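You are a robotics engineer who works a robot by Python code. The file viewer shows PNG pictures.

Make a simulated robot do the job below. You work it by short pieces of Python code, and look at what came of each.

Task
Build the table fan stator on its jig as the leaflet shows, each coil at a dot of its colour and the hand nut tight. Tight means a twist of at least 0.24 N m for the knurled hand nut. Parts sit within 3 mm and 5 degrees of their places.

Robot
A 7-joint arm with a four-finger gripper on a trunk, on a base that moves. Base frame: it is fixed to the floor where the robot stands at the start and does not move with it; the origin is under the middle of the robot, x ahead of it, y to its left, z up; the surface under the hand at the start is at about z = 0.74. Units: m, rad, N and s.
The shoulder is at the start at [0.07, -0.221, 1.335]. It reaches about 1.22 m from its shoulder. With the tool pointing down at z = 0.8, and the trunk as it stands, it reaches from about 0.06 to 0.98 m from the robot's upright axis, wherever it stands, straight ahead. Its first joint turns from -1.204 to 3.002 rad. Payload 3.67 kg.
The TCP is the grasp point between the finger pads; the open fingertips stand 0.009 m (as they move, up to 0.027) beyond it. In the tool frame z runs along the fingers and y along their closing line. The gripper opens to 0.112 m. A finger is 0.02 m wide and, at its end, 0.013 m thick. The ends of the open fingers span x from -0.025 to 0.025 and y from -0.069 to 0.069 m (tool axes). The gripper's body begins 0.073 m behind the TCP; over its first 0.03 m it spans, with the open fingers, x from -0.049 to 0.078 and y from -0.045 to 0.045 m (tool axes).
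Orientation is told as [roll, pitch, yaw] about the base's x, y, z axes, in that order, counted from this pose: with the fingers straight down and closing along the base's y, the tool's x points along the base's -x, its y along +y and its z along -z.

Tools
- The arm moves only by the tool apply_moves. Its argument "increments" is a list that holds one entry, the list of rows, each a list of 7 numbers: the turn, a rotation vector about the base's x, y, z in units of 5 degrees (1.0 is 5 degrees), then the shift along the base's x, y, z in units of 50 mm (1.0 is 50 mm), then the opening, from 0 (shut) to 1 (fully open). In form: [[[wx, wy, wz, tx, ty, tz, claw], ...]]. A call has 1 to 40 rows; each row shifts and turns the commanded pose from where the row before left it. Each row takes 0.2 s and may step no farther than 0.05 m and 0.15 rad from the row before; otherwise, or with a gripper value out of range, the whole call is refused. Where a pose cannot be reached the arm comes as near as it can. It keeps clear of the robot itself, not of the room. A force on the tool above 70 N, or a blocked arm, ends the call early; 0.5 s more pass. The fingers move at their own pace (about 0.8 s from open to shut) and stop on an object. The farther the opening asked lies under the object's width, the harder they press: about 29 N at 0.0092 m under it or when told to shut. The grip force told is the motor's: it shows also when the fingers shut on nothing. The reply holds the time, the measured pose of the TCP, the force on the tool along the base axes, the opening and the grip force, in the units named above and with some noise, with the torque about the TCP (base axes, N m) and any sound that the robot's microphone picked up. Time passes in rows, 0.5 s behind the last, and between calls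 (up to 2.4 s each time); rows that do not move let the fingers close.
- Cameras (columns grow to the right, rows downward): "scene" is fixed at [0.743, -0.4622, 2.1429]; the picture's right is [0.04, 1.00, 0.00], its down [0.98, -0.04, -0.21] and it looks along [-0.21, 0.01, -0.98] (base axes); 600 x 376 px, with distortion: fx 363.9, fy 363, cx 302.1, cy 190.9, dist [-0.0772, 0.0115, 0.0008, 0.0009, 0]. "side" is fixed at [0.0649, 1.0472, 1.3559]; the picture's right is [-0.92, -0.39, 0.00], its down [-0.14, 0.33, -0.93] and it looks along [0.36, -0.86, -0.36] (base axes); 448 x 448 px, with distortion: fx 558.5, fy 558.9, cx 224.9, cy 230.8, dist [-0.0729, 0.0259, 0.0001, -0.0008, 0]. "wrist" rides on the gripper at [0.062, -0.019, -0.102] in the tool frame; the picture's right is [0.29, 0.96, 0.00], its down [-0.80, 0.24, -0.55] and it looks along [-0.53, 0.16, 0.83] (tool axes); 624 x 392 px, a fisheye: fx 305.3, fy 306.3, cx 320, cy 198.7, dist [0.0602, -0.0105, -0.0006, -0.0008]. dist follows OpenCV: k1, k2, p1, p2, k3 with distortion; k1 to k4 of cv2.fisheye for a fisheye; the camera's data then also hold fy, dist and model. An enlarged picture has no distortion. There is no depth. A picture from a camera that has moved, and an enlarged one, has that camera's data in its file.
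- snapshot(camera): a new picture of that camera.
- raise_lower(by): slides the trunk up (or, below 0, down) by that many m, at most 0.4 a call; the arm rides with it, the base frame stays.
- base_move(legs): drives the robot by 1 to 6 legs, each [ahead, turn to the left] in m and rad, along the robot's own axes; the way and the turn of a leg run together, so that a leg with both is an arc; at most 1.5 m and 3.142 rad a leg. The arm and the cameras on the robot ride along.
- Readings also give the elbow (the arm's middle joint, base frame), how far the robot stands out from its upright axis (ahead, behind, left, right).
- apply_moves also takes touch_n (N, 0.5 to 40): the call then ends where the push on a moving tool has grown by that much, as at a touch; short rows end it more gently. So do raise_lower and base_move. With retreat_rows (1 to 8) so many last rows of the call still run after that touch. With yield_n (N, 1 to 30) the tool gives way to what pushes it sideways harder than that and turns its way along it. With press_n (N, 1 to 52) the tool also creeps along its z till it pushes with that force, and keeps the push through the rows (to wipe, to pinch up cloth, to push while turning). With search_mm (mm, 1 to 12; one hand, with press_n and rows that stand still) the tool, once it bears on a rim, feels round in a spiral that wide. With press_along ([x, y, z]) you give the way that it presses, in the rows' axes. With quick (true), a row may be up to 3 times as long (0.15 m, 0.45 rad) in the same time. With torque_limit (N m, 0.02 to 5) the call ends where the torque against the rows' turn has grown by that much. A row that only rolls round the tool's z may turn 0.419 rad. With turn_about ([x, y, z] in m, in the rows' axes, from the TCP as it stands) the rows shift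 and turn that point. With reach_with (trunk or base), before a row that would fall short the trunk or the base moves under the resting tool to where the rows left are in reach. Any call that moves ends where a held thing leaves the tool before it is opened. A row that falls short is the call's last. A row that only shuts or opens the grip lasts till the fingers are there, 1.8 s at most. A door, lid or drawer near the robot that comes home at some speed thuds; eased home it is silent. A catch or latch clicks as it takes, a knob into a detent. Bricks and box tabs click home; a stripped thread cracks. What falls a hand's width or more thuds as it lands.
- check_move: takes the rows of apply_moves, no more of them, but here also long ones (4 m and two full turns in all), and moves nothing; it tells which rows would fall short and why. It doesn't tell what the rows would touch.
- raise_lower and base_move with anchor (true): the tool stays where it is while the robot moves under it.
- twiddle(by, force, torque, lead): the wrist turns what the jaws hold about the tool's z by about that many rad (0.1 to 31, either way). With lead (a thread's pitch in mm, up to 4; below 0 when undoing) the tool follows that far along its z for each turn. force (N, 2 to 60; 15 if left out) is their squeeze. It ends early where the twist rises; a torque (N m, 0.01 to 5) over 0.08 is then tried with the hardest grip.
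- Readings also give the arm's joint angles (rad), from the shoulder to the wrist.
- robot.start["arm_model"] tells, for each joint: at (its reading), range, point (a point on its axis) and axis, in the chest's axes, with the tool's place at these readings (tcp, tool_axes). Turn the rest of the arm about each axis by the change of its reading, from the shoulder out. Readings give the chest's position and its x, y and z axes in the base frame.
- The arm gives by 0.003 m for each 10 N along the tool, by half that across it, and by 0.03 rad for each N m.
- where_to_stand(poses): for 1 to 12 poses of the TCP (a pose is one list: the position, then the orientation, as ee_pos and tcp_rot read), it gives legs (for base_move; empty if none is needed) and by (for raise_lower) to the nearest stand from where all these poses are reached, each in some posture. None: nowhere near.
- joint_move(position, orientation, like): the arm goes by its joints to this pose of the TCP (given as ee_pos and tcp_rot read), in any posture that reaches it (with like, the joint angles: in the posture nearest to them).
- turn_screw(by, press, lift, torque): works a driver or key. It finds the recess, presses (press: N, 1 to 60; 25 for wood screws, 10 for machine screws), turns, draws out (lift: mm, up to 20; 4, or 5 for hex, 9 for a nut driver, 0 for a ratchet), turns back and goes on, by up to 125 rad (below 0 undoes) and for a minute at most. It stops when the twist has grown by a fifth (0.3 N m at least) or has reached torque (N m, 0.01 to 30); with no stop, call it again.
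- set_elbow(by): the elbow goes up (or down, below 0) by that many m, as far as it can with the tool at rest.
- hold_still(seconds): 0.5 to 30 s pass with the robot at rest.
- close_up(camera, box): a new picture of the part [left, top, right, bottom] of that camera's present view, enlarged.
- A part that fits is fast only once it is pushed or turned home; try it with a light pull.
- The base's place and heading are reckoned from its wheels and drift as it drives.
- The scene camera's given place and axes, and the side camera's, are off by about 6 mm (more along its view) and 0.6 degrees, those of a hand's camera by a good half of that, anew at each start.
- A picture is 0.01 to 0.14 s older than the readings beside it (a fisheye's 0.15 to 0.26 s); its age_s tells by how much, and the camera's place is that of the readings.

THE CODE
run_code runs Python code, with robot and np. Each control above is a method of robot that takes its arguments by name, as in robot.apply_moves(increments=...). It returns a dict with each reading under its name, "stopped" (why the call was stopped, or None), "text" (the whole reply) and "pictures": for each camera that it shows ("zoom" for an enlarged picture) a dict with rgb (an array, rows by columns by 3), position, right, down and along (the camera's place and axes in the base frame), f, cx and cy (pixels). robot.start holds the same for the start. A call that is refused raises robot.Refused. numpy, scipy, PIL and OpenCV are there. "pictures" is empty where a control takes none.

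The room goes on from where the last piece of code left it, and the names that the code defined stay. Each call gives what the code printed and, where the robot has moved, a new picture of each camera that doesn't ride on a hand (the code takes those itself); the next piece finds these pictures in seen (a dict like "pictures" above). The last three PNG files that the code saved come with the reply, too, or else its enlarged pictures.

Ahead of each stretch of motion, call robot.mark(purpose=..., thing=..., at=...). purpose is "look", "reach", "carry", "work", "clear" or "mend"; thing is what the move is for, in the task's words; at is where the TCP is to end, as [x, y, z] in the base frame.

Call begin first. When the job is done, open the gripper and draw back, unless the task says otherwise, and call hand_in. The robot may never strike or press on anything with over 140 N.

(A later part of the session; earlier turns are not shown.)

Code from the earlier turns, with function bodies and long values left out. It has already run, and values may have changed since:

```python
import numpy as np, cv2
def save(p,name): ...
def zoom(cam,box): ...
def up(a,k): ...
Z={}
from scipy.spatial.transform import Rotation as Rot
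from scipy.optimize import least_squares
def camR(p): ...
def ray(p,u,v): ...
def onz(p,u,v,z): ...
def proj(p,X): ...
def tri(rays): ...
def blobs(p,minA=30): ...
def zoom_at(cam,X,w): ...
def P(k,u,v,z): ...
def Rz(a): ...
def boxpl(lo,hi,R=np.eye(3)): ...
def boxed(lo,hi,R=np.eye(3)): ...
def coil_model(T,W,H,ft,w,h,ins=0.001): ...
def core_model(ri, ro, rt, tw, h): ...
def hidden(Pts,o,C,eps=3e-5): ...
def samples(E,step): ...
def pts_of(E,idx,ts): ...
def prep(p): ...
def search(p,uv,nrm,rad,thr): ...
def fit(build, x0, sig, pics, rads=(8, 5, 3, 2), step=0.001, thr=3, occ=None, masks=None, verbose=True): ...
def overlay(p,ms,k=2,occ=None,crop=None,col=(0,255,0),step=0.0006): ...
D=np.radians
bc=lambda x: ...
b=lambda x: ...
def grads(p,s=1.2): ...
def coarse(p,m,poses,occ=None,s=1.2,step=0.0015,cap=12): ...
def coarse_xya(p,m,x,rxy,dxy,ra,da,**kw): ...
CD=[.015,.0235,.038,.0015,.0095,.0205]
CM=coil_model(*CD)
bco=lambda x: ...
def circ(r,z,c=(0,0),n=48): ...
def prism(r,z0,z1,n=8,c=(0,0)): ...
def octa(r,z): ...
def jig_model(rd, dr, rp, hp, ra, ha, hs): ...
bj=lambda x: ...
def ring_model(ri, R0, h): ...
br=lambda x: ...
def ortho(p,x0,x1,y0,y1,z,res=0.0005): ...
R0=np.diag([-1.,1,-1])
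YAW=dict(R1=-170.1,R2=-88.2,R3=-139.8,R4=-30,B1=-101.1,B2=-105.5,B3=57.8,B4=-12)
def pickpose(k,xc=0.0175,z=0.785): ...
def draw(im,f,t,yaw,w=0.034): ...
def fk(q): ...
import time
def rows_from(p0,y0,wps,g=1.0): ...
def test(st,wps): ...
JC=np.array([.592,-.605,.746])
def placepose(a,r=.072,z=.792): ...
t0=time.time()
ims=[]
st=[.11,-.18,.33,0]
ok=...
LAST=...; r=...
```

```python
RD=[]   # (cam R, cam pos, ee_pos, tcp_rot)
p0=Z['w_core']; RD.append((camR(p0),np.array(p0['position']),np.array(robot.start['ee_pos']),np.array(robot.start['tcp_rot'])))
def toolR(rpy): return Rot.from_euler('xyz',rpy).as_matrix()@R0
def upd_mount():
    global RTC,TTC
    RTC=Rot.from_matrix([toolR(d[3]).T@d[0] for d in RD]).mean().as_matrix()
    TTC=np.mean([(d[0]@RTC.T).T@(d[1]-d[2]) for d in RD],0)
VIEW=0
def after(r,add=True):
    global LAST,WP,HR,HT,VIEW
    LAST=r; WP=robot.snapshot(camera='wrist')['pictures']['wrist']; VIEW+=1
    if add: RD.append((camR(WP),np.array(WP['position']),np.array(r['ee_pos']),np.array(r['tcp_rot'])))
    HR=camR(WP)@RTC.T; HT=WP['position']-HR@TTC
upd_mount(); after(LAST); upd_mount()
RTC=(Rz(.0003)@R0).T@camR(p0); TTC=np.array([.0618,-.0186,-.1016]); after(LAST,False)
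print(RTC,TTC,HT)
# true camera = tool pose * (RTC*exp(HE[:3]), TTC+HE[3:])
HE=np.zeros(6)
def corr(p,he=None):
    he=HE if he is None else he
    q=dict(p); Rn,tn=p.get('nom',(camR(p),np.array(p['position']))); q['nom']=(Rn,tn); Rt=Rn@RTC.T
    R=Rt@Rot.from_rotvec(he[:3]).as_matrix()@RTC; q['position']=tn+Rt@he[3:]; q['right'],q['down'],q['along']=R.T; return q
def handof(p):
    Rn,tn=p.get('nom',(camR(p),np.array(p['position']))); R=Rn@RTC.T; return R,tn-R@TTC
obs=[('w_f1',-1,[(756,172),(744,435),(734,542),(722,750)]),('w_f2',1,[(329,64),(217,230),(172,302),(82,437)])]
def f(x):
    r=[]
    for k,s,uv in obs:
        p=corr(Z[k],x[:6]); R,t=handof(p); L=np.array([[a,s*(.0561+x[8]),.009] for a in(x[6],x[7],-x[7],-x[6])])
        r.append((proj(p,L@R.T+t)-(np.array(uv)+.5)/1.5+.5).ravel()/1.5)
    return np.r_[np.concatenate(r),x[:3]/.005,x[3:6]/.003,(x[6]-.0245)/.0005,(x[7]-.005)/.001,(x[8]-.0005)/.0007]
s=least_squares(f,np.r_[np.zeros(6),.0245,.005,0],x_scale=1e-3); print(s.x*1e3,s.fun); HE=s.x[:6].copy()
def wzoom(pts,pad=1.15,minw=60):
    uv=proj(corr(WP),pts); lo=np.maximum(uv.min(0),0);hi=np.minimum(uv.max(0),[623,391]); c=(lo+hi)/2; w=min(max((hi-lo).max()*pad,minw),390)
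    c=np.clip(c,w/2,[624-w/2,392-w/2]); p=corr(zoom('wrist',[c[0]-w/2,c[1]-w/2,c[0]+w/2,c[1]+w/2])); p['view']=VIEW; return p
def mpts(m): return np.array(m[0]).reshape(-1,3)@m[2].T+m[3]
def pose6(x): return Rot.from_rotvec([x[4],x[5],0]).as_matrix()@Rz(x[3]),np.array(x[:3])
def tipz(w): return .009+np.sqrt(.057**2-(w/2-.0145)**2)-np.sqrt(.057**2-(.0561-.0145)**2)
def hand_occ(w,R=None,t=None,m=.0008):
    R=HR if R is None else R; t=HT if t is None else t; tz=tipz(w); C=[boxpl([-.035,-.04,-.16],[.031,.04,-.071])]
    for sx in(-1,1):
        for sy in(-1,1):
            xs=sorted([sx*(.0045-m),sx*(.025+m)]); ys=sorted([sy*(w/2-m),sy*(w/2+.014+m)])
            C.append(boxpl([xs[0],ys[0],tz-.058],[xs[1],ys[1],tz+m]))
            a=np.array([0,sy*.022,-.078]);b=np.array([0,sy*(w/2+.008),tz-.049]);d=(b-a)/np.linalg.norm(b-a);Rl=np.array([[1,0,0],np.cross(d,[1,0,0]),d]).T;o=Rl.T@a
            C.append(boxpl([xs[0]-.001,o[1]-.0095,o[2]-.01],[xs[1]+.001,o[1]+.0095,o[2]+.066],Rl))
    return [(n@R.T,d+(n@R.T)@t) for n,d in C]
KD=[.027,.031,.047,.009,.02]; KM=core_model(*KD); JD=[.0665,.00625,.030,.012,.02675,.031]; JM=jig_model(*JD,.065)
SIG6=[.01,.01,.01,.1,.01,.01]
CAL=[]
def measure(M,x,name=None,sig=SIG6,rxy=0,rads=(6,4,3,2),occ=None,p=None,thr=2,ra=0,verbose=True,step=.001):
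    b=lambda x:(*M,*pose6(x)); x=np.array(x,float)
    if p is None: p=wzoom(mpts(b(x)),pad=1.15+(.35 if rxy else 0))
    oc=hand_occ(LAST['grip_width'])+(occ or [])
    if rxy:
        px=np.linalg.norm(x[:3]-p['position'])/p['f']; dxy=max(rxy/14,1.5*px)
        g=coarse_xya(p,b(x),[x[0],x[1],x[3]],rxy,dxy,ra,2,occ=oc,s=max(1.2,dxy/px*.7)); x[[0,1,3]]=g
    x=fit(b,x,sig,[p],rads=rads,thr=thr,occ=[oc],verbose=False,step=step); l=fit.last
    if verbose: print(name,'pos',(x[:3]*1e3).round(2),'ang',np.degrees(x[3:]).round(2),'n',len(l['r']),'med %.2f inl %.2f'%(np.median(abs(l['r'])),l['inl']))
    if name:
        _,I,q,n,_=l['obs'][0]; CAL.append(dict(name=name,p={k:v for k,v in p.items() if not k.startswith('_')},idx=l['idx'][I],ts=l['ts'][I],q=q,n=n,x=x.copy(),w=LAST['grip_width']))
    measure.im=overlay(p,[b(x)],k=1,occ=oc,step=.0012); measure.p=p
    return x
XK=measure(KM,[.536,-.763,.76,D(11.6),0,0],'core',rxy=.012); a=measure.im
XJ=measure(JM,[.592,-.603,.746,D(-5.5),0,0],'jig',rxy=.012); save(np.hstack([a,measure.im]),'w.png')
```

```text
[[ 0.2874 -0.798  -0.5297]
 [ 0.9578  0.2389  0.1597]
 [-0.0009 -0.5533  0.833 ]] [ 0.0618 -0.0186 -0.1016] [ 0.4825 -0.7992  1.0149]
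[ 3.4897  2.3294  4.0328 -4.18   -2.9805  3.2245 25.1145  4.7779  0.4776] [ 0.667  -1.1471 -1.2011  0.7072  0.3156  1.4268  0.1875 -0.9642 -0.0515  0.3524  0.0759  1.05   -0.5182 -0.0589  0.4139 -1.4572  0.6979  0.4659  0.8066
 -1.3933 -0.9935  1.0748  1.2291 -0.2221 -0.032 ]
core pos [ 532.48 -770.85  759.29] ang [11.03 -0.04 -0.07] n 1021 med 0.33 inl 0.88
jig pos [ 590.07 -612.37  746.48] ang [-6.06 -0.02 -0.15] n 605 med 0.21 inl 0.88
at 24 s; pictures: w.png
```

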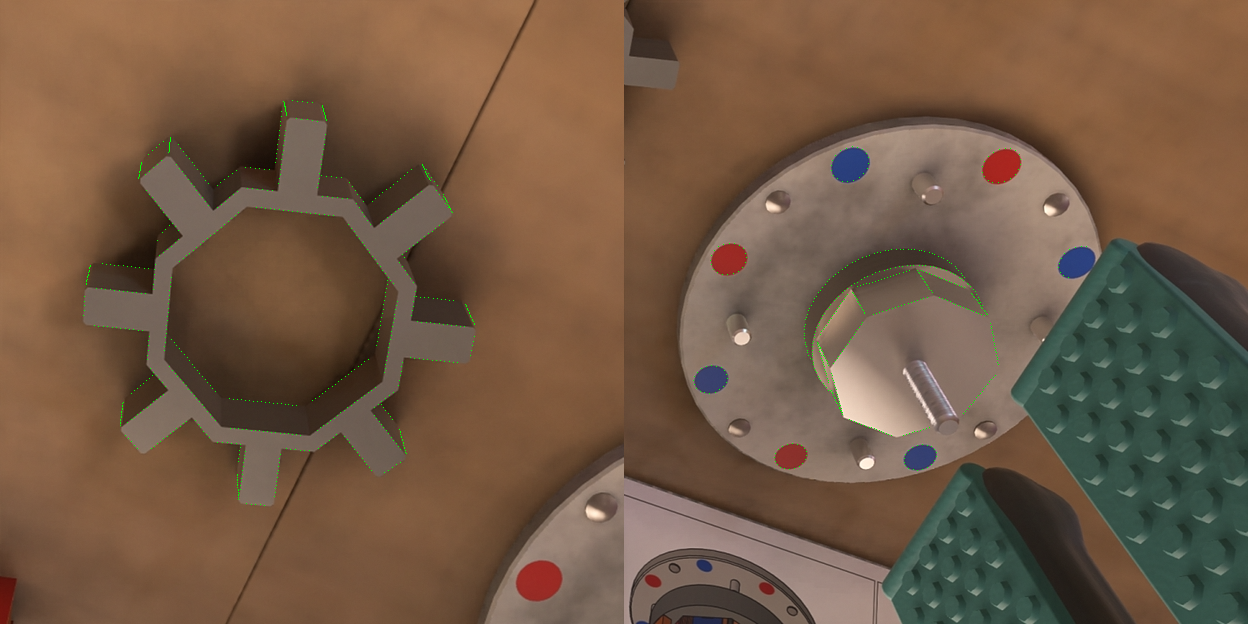

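```python
YW=0.0; GW=0.112   # unwrapped yaw (deg), commanded opening
def cur_yaw():
    global YW
    M=HR@R0.T; y=np.degrees(np.arctan2(M[1,0]-M[0,1],M[0,0]+M[1,1])); return YW+((y-YW+180)%360-180)
def plan(wps,v=.22,w=.6,blend=.03,tilt=None,nmin=2,tail=0):
    # wps: list of (pos,yaw_deg,opening_m); tilt: rotation vector (in yawed axes) wanted at the end
    y0=cur_yaw(); tl0=Rot.from_matrix(Rz(-D(y0))@HR@R0.T).as_rotvec(); tl1=np.zeros(3) if tilt is None else np.array(tilt)
    K=np.array([[*HT,D(y0),GW]]+[[*q,D(y),g] for q,y,g in wps]); dt=.002
    dur=np.maximum(np.maximum(np.linalg.norm(np.diff(K[:,:3],axis=0),axis=1)/v,abs(np.diff(K[:,3]))/w),.02); T=np.r_[0,np.cumsum(dur)]
    tt=np.linspace(0,T[-1],int(T[-1]/dt)+2); Q=np.array([np.interp(tt,T,K[:,j]) for j in range(5)]).T
    for i in range(1,len(K)-1):
        h=min(blend/v,dur[i-1]/2,dur[i]/2); m=abs(tt-T[i])<h; s=((tt[m]-T[i]+h)/(2*h))[:,None]
        A=K[i]+(K[i-1]-K[i])*h/dur[i-1];B=K[i]+(K[i+1]-K[i])*h/dur[i]; Q[m]=(1-s)**2*A+2*s*(1-s)*K[i]+s*s*B
    n=max(nmin,int(np.ceil(T[-1]/.2))+2); wt=np.minimum(np.minimum(np.arange(1,n+1),np.arange(n,0,-1))/3,1)
    while T[-1]*wt.max()/wt.sum()>.2001: n+=1; wt=np.minimum(np.minimum(np.arange(1,n+1),np.arange(n,0,-1))/3,1)
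    u=np.r_[0,np.cumsum(wt)]/wt.sum(); S=np.array([np.interp(u*T[-1],tt,Q[:,j]) for j in range(5)]).T
    Rs=[Rz(S[i,3])@Rot.from_rotvec(tl0+(tl1-tl0)*u[i]).as_matrix() for i in range(n+1)]
    rows=[[*(Rot.from_matrix(Rs[i+1]@Rs[i].T).as_rotvec()/D(5)),*((S[i+1,:3]-S[i,:3])/.05),min(1,max(0,S[i+1,4]/.112))] for i in range(n)]
    rows+=[[0]*6+[rows[-1][6]]]*tail
    return [[float(a) for a in r] for r in rows]
def status(r):
    tl=Rot.from_matrix(Rz(-D(cur_yaw()))@HR@R0.T).as_rotvec()
    print('t',r['t'],'TCP',(HT*1e3).round(2),'yaw %.2f'%cur_yaw(),'tilt',np.degrees(tl[:2]).round(2),'F',r['wrist_force'],'M',r['ft_torque'],'w',r['grip_width'],'g',r['grasp_force'],'q',np.round(r['joint angles'],2),'stopped:',r['stopped'])
    std=('t','ee_pos','tcp_rot','wrist_force','ft_torque','grip_width','grasp_force','joint angles','elbow','trunk travel','robot x','stands out','chest')
    for l in r['text'].split('\n'):
        if not any(l.startswith(s+(':' if len(s)<2 else '')) for s in std): print('  >',l)
def go(wps,v=.22,w=.6,blend=.03,tilt=None,nmin=2,tail=0,check=False,**kw):
    global YW,GW
    rows=plan(wps,v,w,blend,tilt,nmin,tail); assert len(rows)<=40,len(rows)
    if check:
        c=robot.check_move(increments=[rows])['text']; assert c.startswith('every'),c
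    r=robot.apply_moves(increments=[rows],**kw); YW=wps[-1][1]; GW=wps[-1][2]; after(r); status(r)
    print('  err',((HT-wps[-1][0])*1e3).round(2)); return r
def grip(wd,n=1):
    global GW
    r=robot.apply_moves(increments=[[[0,0,0,0,0,0,wd/.112]]*n]); GW=wd; after(r); status(r); return r
yk=np.degrees(XK[3])-22.5
robot.mark(purpose='reach',thing='stator core',at=[XK[0],XK[1],0.763])
go([([XK[0],XK[1],.87],yk,.112),([XK[0],XK[1],.815],yk,.112)],check=True)
XK1=measure(KM,XK,'core',rxy=.005); a=measure.im
XJ1=measure(JM,XJ,'jig',rxy=.005); save(np.hstack([a,measure.im]),'w.png')
```

```text
t 26.8 TCP [ 532.17 -768.88  819.1 ] yaw -11.26 tilt [0.06 0.11] F [0.7, 0.0, 0.2] M [0.04, 0.0, -0.01] w 0.1122 g 0.0 q [ 2.64  1.06 -0.99  2.09  0.32  0.09 -1.08] stopped: None
  > joints allow a turn about the tool's z of: [5.061, -4.887]
  err [-0.31  1.96  4.1 ]
core pos [ 529.68 -769.18  757.87] ang [10.45 -0.48 -0.02] n 120 med 0.70 inl 0.08
jig pos [ 592.29 -610.41  747.68] ang [-6.05 -0.03  0.09] n 215 med 0.20 inl 0.90
at 27 s; pictures: scene, side, w.png
```

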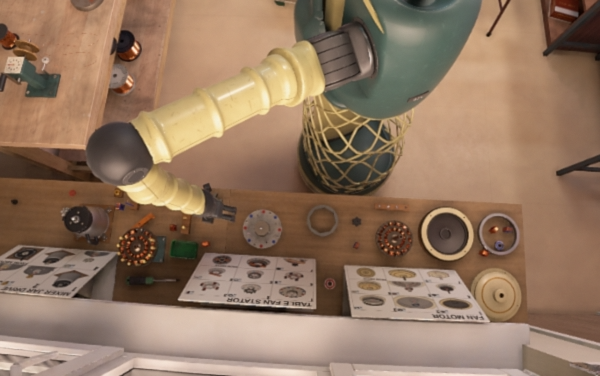

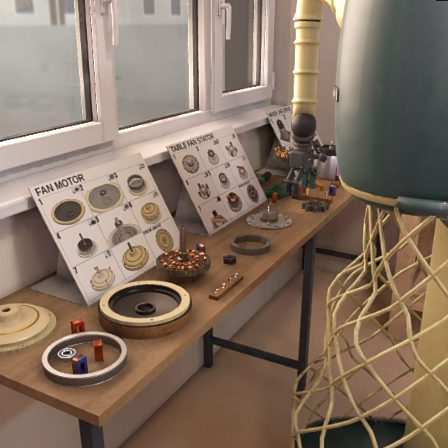

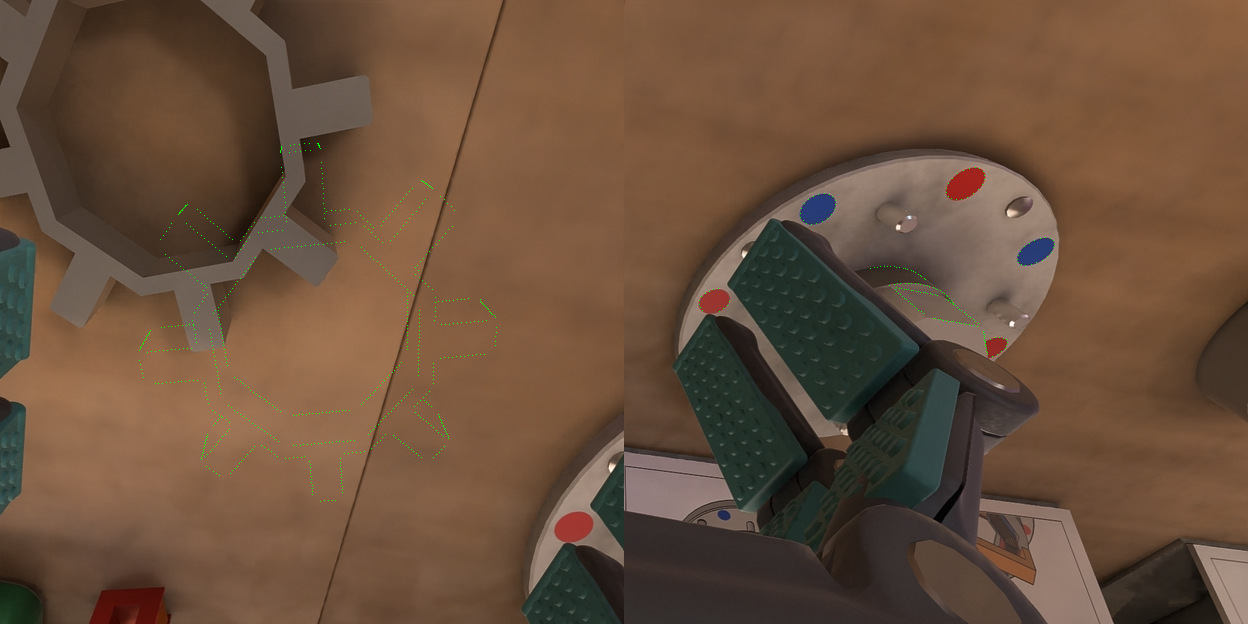

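```python
CAL.pop(-2)
p=robot.snapshot(camera='wrist')['pictures']['wrist']; print(p['position']-WP['position'])
a=zoom('side',[260,160,350,250])['rgb']
save(np.hstack([up(p['rgb'],2),cv2.resize(a,(784,784),interpolation=cv2.INTER_CUBIC)]),'w.png')
```

```text
[0. 0. 0.]
at 27 s; pictures: none, as the robot has not moved
```

View /workdir/runs/start0/w.png

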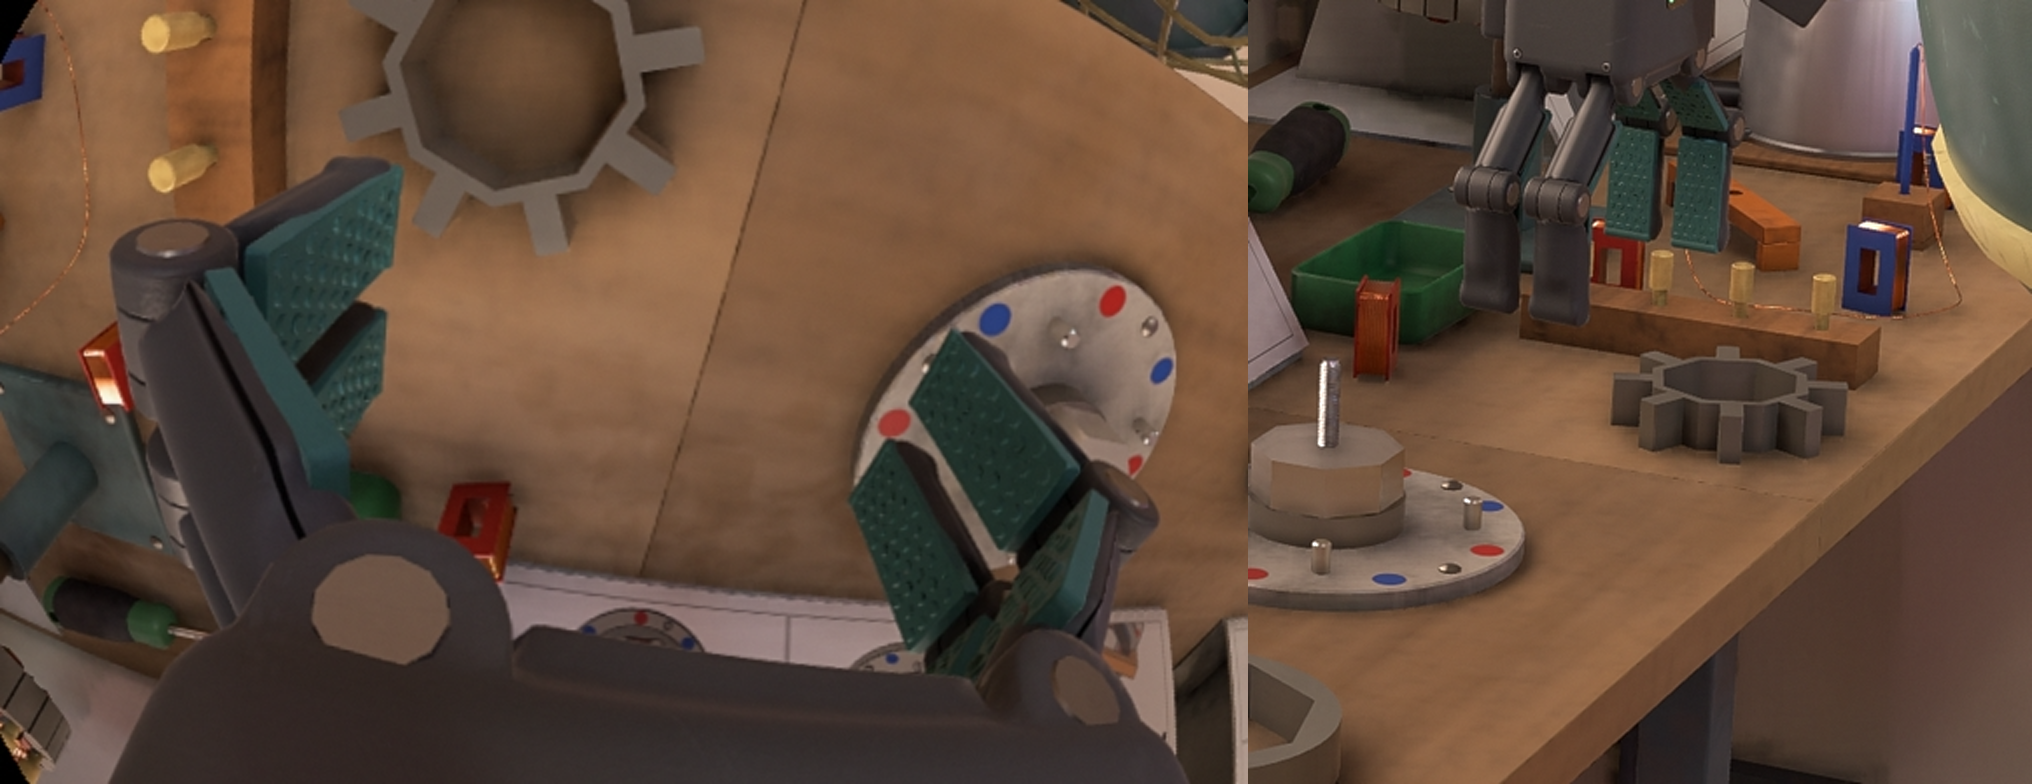

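```python
def fray(u,v,p=None):
    p=corr(WP) if p is None else p; K=np.array([[p['f'],0,p['cx']],[0,p['fy'],p['cy']],[0,0,1]])
    n=cv2.fisheye.undistortPoints(np.array([[[u,v]]],float),K,np.array(p['dist'],float))[0,0]; d=camR(p)@[*n,1]; return np.array(p['position']),d/np.linalg.norm(d)
def fonz(u,v,z,p=None):
    o,d=fray(u,v,p); return o+d*(z-o[2])/d[2]
a=fonz(701/2,45/2,.76);b=fonz(344/2,124/2,.76);c=fonz(548/2,252/2,.76);print(a,b,c,(a+b)/2,np.degrees(np.arctan2(*(a-b)[[1,0]]))-90)
XK=measure(KM,[*((a+b)/2),np.arctan2(*(a-b)[[1,0]])-np.pi/2,0,0],'core2',rxy=.003,ra=4); save(measure.im,'w2.png')
print(LAST['text'])
print('rack',fonz(252/2,100/2,.76),fonz(160/2,35/2,.778))
```

```text
[ 0.4726 -0.7641  0.76  ] [ 0.4962 -0.8551  0.76  ] [ 0.53   -0.7988  0.76  ] [ 0.4844 -0.8096  0.76  ] 14.513444888598556
core2 pos [ 484.53 -809.47  761.18] ang [14.89 -0.14  0.11] n 865 med 0.21 inl 0.96
t: 26.8
ee_pos: [0.5322, -0.7689, 0.8181]
tcp_rot: [0.001, 0.002, -0.198]
wrist_force: [0.7, 0.0, 0.2]
ft_torque: [0.04, 0.0, -0.01]
grip_width: 0.1122
grasp_force: 0.0
joint angles: [2.644, 1.063, -0.988, 2.091, 0.316, 0.087, -1.082]
elbow: [0.5205, -0.7708, 1.5261]
joints allow a turn about the tool's z of: [5.061, -4.887]
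trunk travel left (down, up): [-0.784, 0.056]
robot x, y, heading: [0.1072, -0.1798, 0.341]
stands out: [0.28, 0.28, 0.3, 0.788]
chest position: [0.1127, -0.191, 1.337]
chest axes: [[0.9446, 0.3281, -0.0002], [-0.3281, 0.9446, 0.0063], [0.0022, -0.0059, 1.0]]
rack [ 0.4883 -0.8834  0.76  ] [ 0.4671 -0.8988  0.778 ]
at 27 s; pictures: w2.png
```

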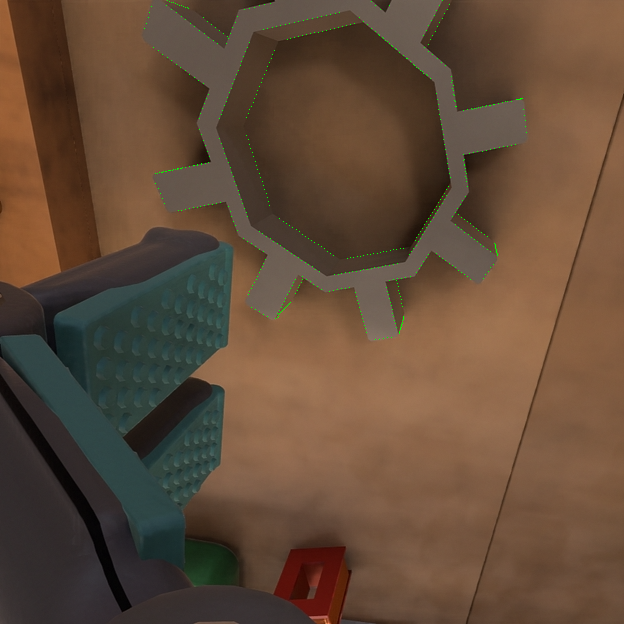

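```python
_st=status
def status(r):
    _st({**r,'text':'\n'.join(l for l in r['text'].split('\n') if not l.startswith('joints allow'))}); print('  chest z',r['chest axes'][2][:2],'trunk',r['trunk travel left (down, up)'][1])
yk=np.degrees(XK[3])-67.5
robot.mark(purpose='reach',thing='stator core',at=[XK[0],XK[1],0.765])
go([([XK[0],XK[1],.812],yk,.104),([XK[0],XK[1],.795],yk,.104)],v=.12,tail=2,check=True)
XK1=measure(KM,XK,'core2',rxy=.005); a=measure.im
XJ1=measure(JM,XJ1,'jig',rxy=.005); save(np.hstack([a,measure.im]),'w.png')
```

```text
t 29.8 TCP [ 484.74 -811.23  792.35] yaw -52.70 tilt [-0.42  0.01] F [0.4, 0.3, 0.0] M [-0.01, 0.0, -0.01] w 0.1039 g 0.0 q [ 2.88  1.17 -1.23  2.04  0.56  0.1  -0.74] stopped: None
  > mean force: [0.3, -0.14, -0.05]
  chest z [0.0028, -0.0078] trunk 0.056
  err [ 0.21 -1.76 -2.65]
core2 pos [ 484.08 -810.61  758.66] ang [14.93 -0.03  0.23] n 926 med 0.29 inl 0.90
jig pos [ 590.92 -613.02  745.94] ang [-5.88 -0.12  0.19] n 493 med 0.21 inl 0.85
at 30 s; pictures: scene, side, w.png
```

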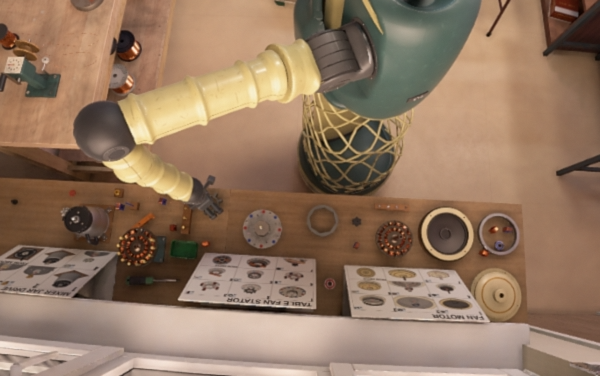

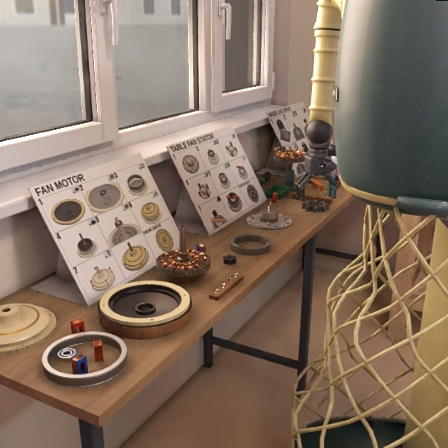

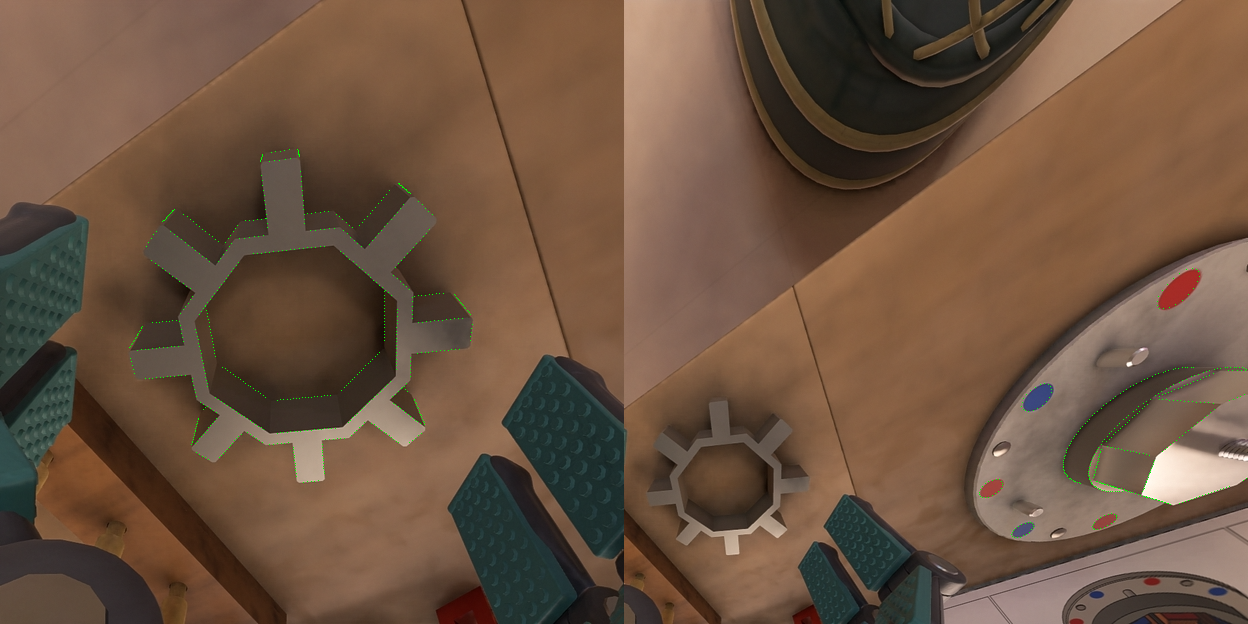

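```python
LOOSE={CAL[2]['p']['view']}
PADOBS=obs
def kind(n): return 'core' if n.startswith('core') else 'jig' if n=='jig' else 'ring' if n.startswith('ring') else 'coil'
RDm=[.0476,.0595,.02]
def calib(apply=True,sp=.0002,sr=.0005,nsub=150):
    global HE,KD,JD,CD,KM,JM,CM,OBJ
    names=sorted({c['name'] for c in CAL}); views=sorted({c['p']['view'] for c in CAL})
    X0={n:[c for c in CAL if c['name']==n][-1]['x'] for n in names}
    d0=np.r_[[.027,.031,.047,.009,.02],[.0665,.00625,.030,.012,.02675,.031],[.015,.0235,.038,.0015,.0095,.0205]]
    x0=np.r_[HE,KD,JD,CD,np.concatenate([X0[n] for n in names]),np.zeros(6*len(views)),.025,.005,0]; o1=23;o2=o1+6*len(names)
    sub=[np.linspace(0,len(c['idx'])-1,min(nsub,len(c['idx']))).astype(int) for c in CAL]
    mk=dict(core=(lambda d:core_model(*d[:5])[0]),jig=(lambda d:jig_model(*d[5:11],.065)[0]),coil=(lambda d:coil_model(*d[11:17])[0]))
    EA={k:np.array(f(d0)) for k,f in mk.items()}; EJ={k:np.array([(np.array(f(d0+1e-4*e))-EA[k])/1e-4 for e in np.eye(17)]) for k,f in mk.items()}
    LL=[(pts_of(EA[kind(c['name'])],c['idx'][s],c['ts'][s])[0],np.array([pts_of(e,c['idx'][s],c['ts'][s])[0] for e in EJ[kind(c['name'])]])) for c,s in zip(CAL,sub)]
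    def f(x,det=False):
        r=[];dd=x[6:23]-d0; Rh=Rot.from_rotvec(x[:3]).as_matrix()
        for c,s,(L0,LJ) in zip(CAL,sub,LL):
            p=c['p'];i=names.index(c['name']);j=views.index(p['view']); R,t=pose6(x[o1+6*i:o1+6*i+6]); v=x[o2+6*j:o2+6*j+6]
            Rn,tn=p['nom'];Rt=Rn@RTC.T;Rc=Rot.from_rotvec(v[:3]).as_matrix()@Rt@Rh@RTC;tc=tn+Rt@x[3:6]+v[3:]
            cc=((L0+np.tensordot(dd,LJ,1))@R.T+t-tc)@Rc; uv=cc[:,:2]/cc[:,2:]*p['f']+[p['cx'],p['cy']]
            e=((uv-c['q'][s])*c['n'][s]).sum(1)
            if det: print(' ',c['name'],p['view'],'med %.2f'%np.median(abs(e)),(v*1e3).round(2))
            r.append(np.sign(e)*np.sqrt(np.log1p((e/.4)**2)))
        for k,s,uv in PADOBS:
            p=corr(Z[k],x[:6]); R,t=handof(p); L=np.array([[a,s*(.0561+x[-1]),.009] for a in(x[-3],x[-2],-x[-2],-x[-3])])
            r.append((proj(p,L@R.T+t)-(np.array(uv)+.5)/1.5+.5).ravel()/2.5)
        r+=[x[:3]/.005,x[3:6]/.003,dd/.001,[(x[-3]-.0245)/.0005,(x[-2]-.005)/.001,(x[-1]-.0005)/.0007]]
        for i,n in enumerate(names): r.append(x[o1+6*i+4:o1+6*i+6]/.0005)
        for j,vw in enumerate(views): r.append(x[o2+6*j:o2+6*j+6]/np.array([sr]*3+[sp]*3)/(10 if vw in LOOSE else 1))
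        return np.concatenate(r)
    s=least_squares(lambda y:f(x0+y*1e-3),np.zeros(len(x0)),max_nfev=15); x=x0+s.x*1e-3
    if len(CAL)<16: f(x,True)
    sd=np.sqrt(np.diag(np.linalg.inv(s.jac.T@s.jac)))
    print('HE',(x[:6]*1e3).round(2),'sd',sd[:6].round(2));print('dims',(x[6:23]*1e3).round(2))
    OBJ={n:x[o1+6*i:o1+6*i+6] for i,n in enumerate(names)}
    for n in names: print(n,(OBJ[n][:3]*1e3).round(2),np.degrees(OBJ[n][3:]).round(2))
    if apply: HE=x[:6].copy();KD=list(x[6:11]);JD=list(x[11:17]);CD=list(x[17:23]);KM=core_model(*KD);JM=jig_model(*JD,.065);CM=coil_model(*CD)
t0=time.time();calib(nsub=400);print(time.time()-t0)
```

```text
core 2 med 0.09 [-0.92  0.21 -0.55  0.62 -0.09  0.01]
  jig 2 med 0.12 [-0.92  0.21 -0.55  0.62 -0.09  0.01]
  jig 3 med 0.08 [ 0.51 -1.69  0.59 -1.38 -0.92 -2.78]
  core2 3 med 0.07 [ 0.51 -1.69  0.59 -1.38 -0.92 -2.78]
  core2 4 med 0.09 [ 0.06 -0.54  0.37 -0.6   0.1   0.02]
  jig 4 med 0.19 [ 0.06 -0.54  0.37 -0.6   0.1   0.02]
HE [ 1.03  3.12  1.55 -4.17 -3.75  2.87] sd [0.56 0.57 2.07 0.32 0.23 0.61]
dims [26.92 31.11 47.09  9.07 19.99 66.3   6.27 30.17 11.73 26.79 30.84 15.   23.5  38.    1.5   9.5  20.5 ]
core [ 532.73 -770.9   759.36] [11.13  0.02 -0.04]
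core2 [ 483.28 -810.57  758.92] [15.07 -0.    0.01]
jig [ 590.05 -612.14  746.85] [-5.94  0.02 -0.  ]
0.505079984664917
at 30 s; pictures: none, as the robot has not moved
```

```python
XK=measure(KM,OBJ['core2']); yk=np.degrees(XK[3])-67.5
g=[XK[0],XK[1],XK[2]+.0035]
robot.mark(purpose='reach',thing='stator core',at=g)
go([(g,yk,.101)],v=.06)
grip(.078)
XK=measure(KM,XK,rxy=.003); save(measure.im,'w.png')
def inhand(x): R,t=pose6(x); return HR.T@R,HR.T@(t-HT)
print(inhand(XK))
```

```text
None pos [ 483.81 -810.67  758.94] ang [15.07  0.04  0.08] n 883 med 0.08 inl 0.87
t 32.0 TCP [ 483.4  -811.1   763.85] yaw -52.78 tilt [ 0.06 -0.21] F [0.2, 0.4, 0.9] M [-0.01, 0.0, 0.01] w 0.101 g 0.1 q [ 2.9   1.23 -1.24  2.01  0.52  0.14 -0.73] stopped: None
  chest z [0.0039, -0.0111] trunk 0.056
  err [-0.42 -0.43  1.41]
t 33.2 TCP [ 482.66 -810.37  764.45] yaw -52.70 tilt [0.43 0.18] F [1.1, 1.1, 0.9] M [-0.03, 0.18, -0.02] w 0.0898 g 29.3 q [ 2.89  1.23 -1.24  2.    0.53  0.12 -0.73] stopped: None
  > mean force: [0.03, 0.05, 0.65]
  chest z [0.003, -0.0086] trunk 0.056
None pos [ 482.37 -810.9   760.76] ang [15.04  0.02  0.06] n 762 med 0.08 inl 0.92
(array([[-0.3789,  0.9254,  0.0023],
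       [ 0.9254,  0.3789,  0.008 ],
       [ 0.0066,  0.0051, -1.    ]]), array([-0.0003, -0.0006,  0.0037]))
at 33 s; pictures: scene, side, w.png
```

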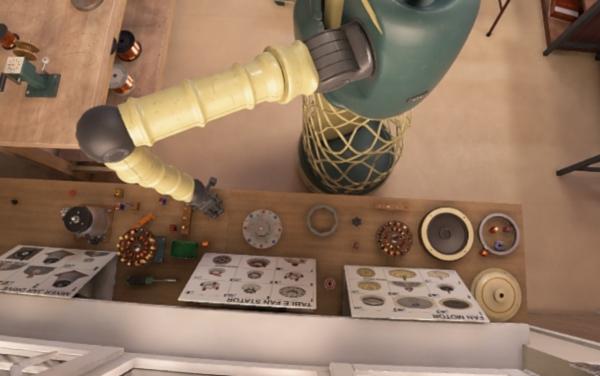

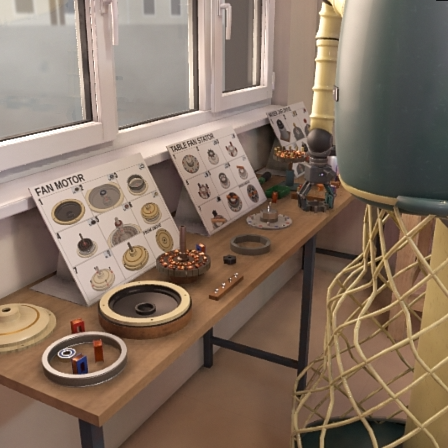

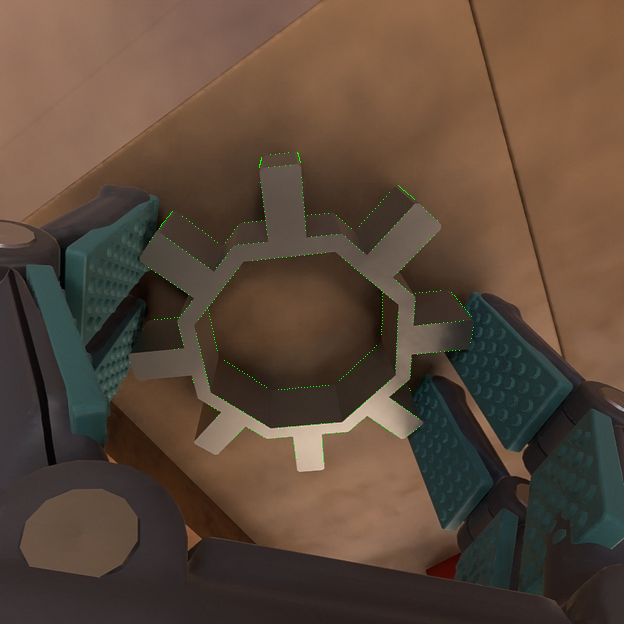

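```python
XJ=OBJ['jig'].copy(); IH=inhand(XK)
yj=np.degrees(XJ[3])-67.7
robot.mark(purpose='carry',thing='stator core',at=[XJ[0],XJ[1],.783])
go([([HT[0],HT[1],.853],cur_yaw(),GW),([XJ[0],XJ[1],.858],yj,GW),([XJ[0],XJ[1],.809],yj,GW)],v=.14,blend=.035,tail=2,check=True)
def x6(R,t):
    yaw=np.arctan2(R[1,0]-R[0,1],R[0,0]+R[1,1]); rv=Rot.from_matrix(R@Rz(-yaw)).as_rotvec(); return np.r_[t,yaw,rv[:2]]
def held(): return x6(HR@IH[0],HT+HR@IH[1])
def wocc(M,x,m=.0006):
    R,t=pose6(x); return [(n@R.T,d+m+(n@R.T)@t) for n,d in M[1]]
def still(s=.5,pr=True):
    r=robot.hold_still(seconds=s); after(r)
    if pr: print('t',r['t'],(HT*1e3).round(2),'yaw %.2f'%cur_yaw(),np.degrees(HR[:2,2]).round(2),r['chest axes'][2][:2],r.get('mean force'),r['wrist_force'])
    return r
for i in range(6):
    XK=measure(KM,held(),verbose=False); x=measure(JM,XJ,occ=wocc(KM,XK),rxy=.004)
    still()
save(measure.im,'w.png')
```

```text
t 37.1 TCP [ 591.05 -612.56  804.65] yaw -73.36 tilt [ 0.01 -0.23] F [0.1, 0.8, -3.3] M [0.01, 0.0, -0.03] w 0.0898 g 28.9 q [ 2.58  1.18 -0.59  2.2   0.92  0.46 -0.48] stopped: None
  > mean force: [0.04, -0.24, -3.12]
  chest z [0.001, -0.0026] trunk 0.056
  err [ 1.   -0.42 -4.35]
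None pos [ 590.25 -611.06  747.62] ang [-5.95  0.25 -0.03] n 239 med 0.10 inl 0.97
t 37.6 [ 591.81 -615.37  804.9 ] yaw -73.33 [-0.02 -0.23] [0.0009, -0.0017] [0.19, 0.27, -2.93] [0.0, 0.4, -3.2]
None pos [ 591.8  -615.49  746.88] ang [-5.93  0.31  0.06] n 211 med 0.09 inl 0.98
t 38.1 [ 591.38 -612.53  804.6 ] yaw -73.34 [ 0.02 -0.2 ] [0.0004, -0.0003] [-0.25, -0.08, -2.91] [-0.4, 0.2, -2.7]
None pos [ 590.9  -611.39  747.36] ang [-5.94  0.27  0.03] n 232 med 0.10 inl 0.97
t 38.6 [ 591.47 -612.58  804.48] yaw -73.36 [ 0.03 -0.17] [0.0006, -0.0009] [0.36, -0.07, -3.06] [0.5, 0.4, -2.2]
None pos [ 591.1  -611.52  747.43] ang [-5.96  0.31  0.02] n 224 med 0.10 inl 0.96
t 39.1 [ 591.49 -612.49  804.49] yaw -73.36 [ 0.04 -0.17] [0.0006, -0.0008] [0.03, 0.26, -2.64] [0.5, 0.2, -3.6]
None pos [ 591.24 -611.73  747.07] ang [-5.96  0.39  0.06] n 225 med 0.10 inl 0.98
t 39.6 [ 591.5  -612.5   804.49] yaw -73.36 [ 0.04 -0.18] [0.0006, -0.0008] [-0.23, 0.38, -2.56] [0.1, 0.0, -2.8]
None pos [ 591.2  -611.72  747.14] ang [-5.96  0.32  0.03] n 226 med 0.10 inl 0.98
t 40.1 [ 591.4  -612.5   804.59] yaw -73.36 [ 0.04 -0.18] [0.0005, -0.0008] [0.13, 0.09, -3.01] [-0.5, 1.1, -2.3]
at 40 s; pictures: scene, side, w.png
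```

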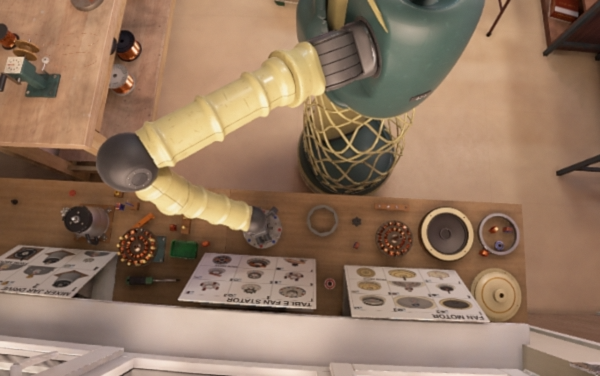

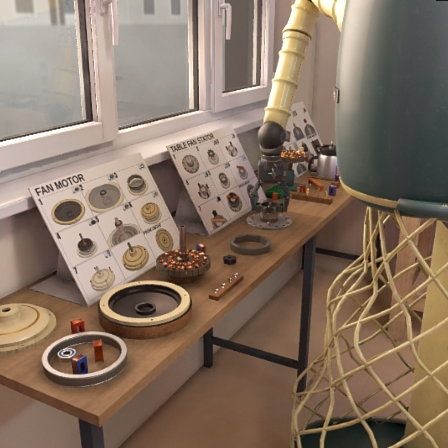

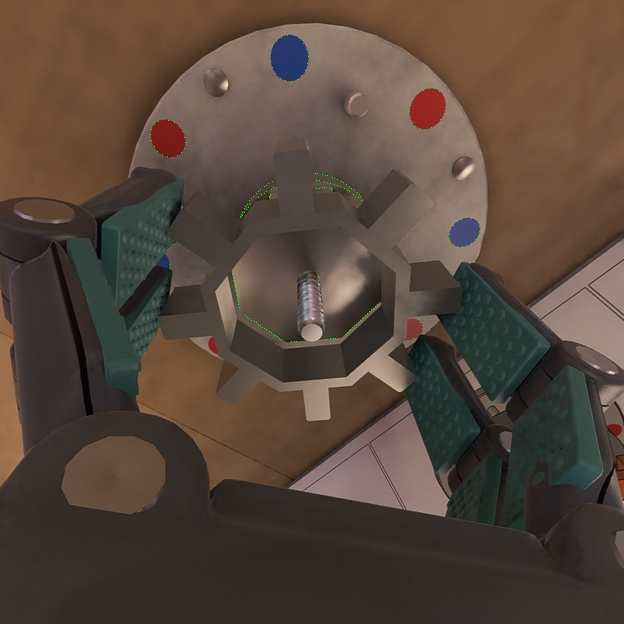

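```python
LOOSE|={4}
XK=measure(KM,held()); a=measure.im; x=measure(JM,XJ,'jig',occ=wocc(KM,XK),rxy=0,rads=(8,6,4,3,2),step=.0005)
calib(nsub=400)
XK=measure(KM,held()); IH=inhand(XK); print(IH)
XJ=measure(JM,[*x[:4],0,0],occ=wocc(KM,XK),step=.0005)
XJ=measure(JM,[*x[:4],0,0],occ=wocc(KM,XK),step=.0005,sig=[.01,.01,.01,.1,.0005,.0005])
p=wzoom(np.array(octa(.034,0)).reshape(-1,3)+XK[:3]-[0,0,.012],pad=1.3)
im=overlay(p,[(*JM,*pose6(XJ))],k=1.5,occ=wocc(KM,XK,0),step=.001);im2=overlay(p,[(*KM,*pose6(XK))],k=1.5,step=.001);save(np.hstack([im,im2]),'w.png')
```

```text
None pos [ 590.97 -612.95  800.95] ang [-5.61 -0.42  0.3 ] n 746 med 0.08 inl 0.89
jig pos [ 591.14 -611.73  747.24] ang [-5.95  0.42  0.06] n 547 med 0.13 inl 0.97
  core 2 med 0.08 [-0.09  0.51 -0.47  0.29  0.    0.17]
  jig 2 med 0.12 [-0.09  0.51 -0.47  0.29  0.    0.17]
  jig 3 med 0.09 [ 2.24 -2.08  0.02 -1.95 -1.24 -2.47]
  core2 3 med 0.07 [ 2.24 -2.08  0.02 -1.95 -1.24 -2.47]
  core2 4 med 0.09 [ 0.93 -2.84 -0.2  -1.63  1.    0.25]
  jig 4 med 0.17 [ 0.93 -2.84 -0.2  -1.63  1.    0.25]
  jig 13 med 0.09 [-0.58 -0.08  0.05 -0.26  0.   -0.14]
HE [ 2.27  3.18  8.29 -4.97 -2.71  4.41] sd [0.57 0.65 1.39 0.37 0.25 0.68]
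dims [26.91 31.11 47.08  9.07 19.99 66.25  6.29 30.1  11.67 26.74 30.76 15.   23.5  38.    1.5   9.5  20.5 ]
core [ 533.41 -770.62  757.99] [10.75  0.02 -0.03]
core2 [ 483.48 -810.02  757.7 ] [14.65  0.   -0.01]
jig [ 591.57 -612.55  745.91] [-6.34  0.03 -0.01]
None pos [ 591.73 -613.7   799.39] ang [-6.01 -0.44  0.37] n 782 med 0.09 inl 0.91
(array([[-0.3851,  0.9229,  0.0023],
       [ 0.9229,  0.3851,  0.0083],
       [ 0.0067,  0.0053, -1.    ]]), array([-0.0012, -0.    ,  0.0052]))
None pos [ 591.81 -612.47  745.98] ang [-6.35  0.19  0.06] n 554 med 0.08 inl 0.97
None pos [ 591.81 -612.47  746.05] ang [-6.35  0.01  0.  ] n 561 med 0.08 inl 0.97
at 40 s; pictures: w.png
```

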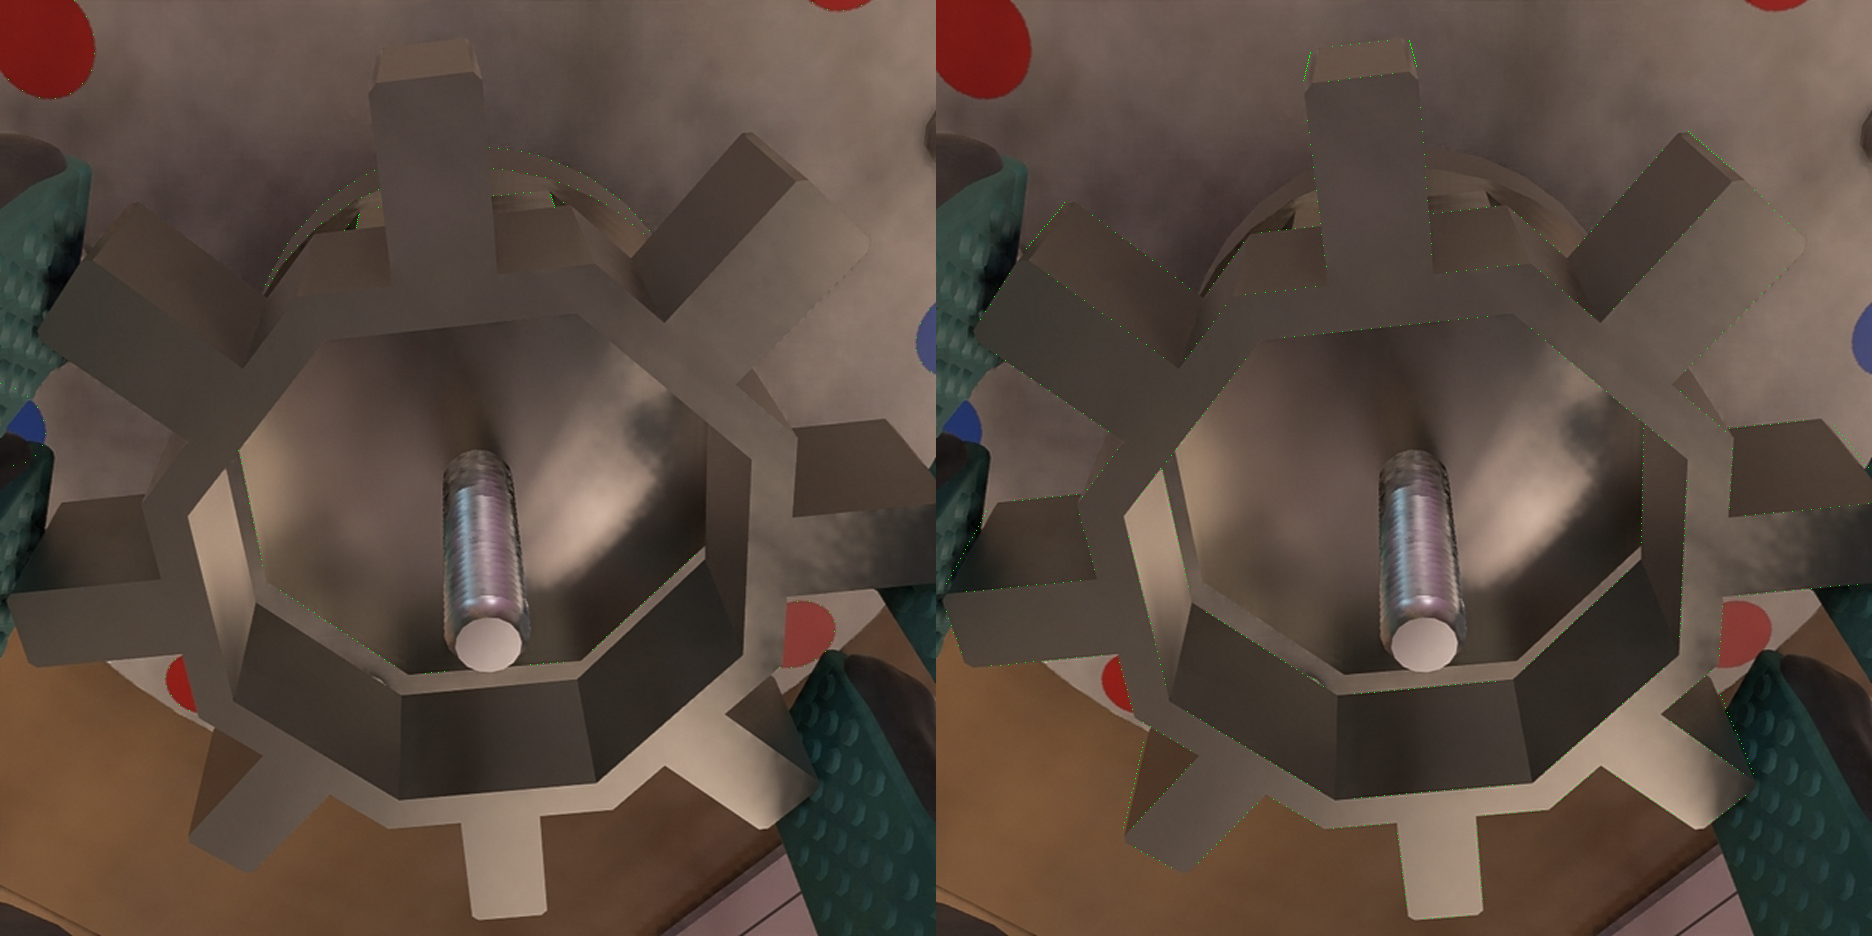

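```python
def rel(dt,rv=(0,0,0),n=3,tail=3,wd=None,pr=True,ease=True,**kw):
    global GW
    if wd is not None: GW=wd
    wt=np.minimum(np.minimum(np.arange(1,n+1),np.arange(n,0,-1))/3,1) if ease else np.ones(n); wt=wt/wt.sum(); h0=HT.copy()
    rows=[[*map(float,np.array(rv)*k/D(5)),*map(float,np.array(dt)*k/.05),GW/.112] for k in wt]+[[0]*6+[GW/.112]]*tail
    r=robot.apply_moves(increments=[rows],**kw); after(r)
    if pr: status(r); print('  asked',(np.array(dt)*1e3).round(2),'went',((HT-h0)*1e3).round(2))
    return r
def delta(xc,xt):
    Rc,tc=pose6(xc);Rt,tt=pose6(xt); dR=Rt@Rc.T; return tt+dR@(HT-tc)-HT,Rot.from_matrix(dR).as_rotvec()
def see_core():
    global XK,XJ,IH
    XK=measure(KM,held()); IH=inhand(XK)
    XJ=measure(JM,[*XJ[:4],0,0],occ=wocc(KM,XK),step=.0005,sig=[.01,.01,.01,.1,.0005,.0005])
    R,t=pose6(XK); print('core bottom - post top',((t+R@[0,0,-.02]-XJ[:3]-[0,0,JD[5]])*1e3).round(2),np.degrees(XK[3:]-XJ[3:]).round(2))
dt,rv=delta(XK,[XJ[0],XJ[1],XJ[2]+JD[5]+.021,XJ[3],0,0]); rel(dt,rv,n=4,tail=3); see_core()
```

```text
t 42.2 TCP [ 592.17 -612.11  804.99] yaw -73.88 tilt [0.15 0.42] F [0.1, -0.5, -3.4] M [-0.02, -0.02, 0.01] w 0.0898 g 28.6 q [ 2.57  1.18 -0.59  2.2   0.94  0.44 -0.49] stopped: None
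  > mean force: [-0.01, 0.07, -2.83]
  chest z [0.0005, -0.0008] trunk 0.056
  asked [ 0.05  1.19 -1.58] went [0.77 0.39 0.4 ]
None pos [ 592.5  -613.25  799.78] ang [-6.52  0.19  0.39] n 777 med 0.09 inl 0.90
None pos [ 592.39 -613.08  746.88] ang [-6.38  0.01  0.  ] n 533 med 0.10 inl 0.98
core bottom - post top [-0.03 -0.1   2.14] [-0.14  0.18  0.39]
at 42 s; pictures: scene, side, 167_zoom.png, 168_zoom.png
```

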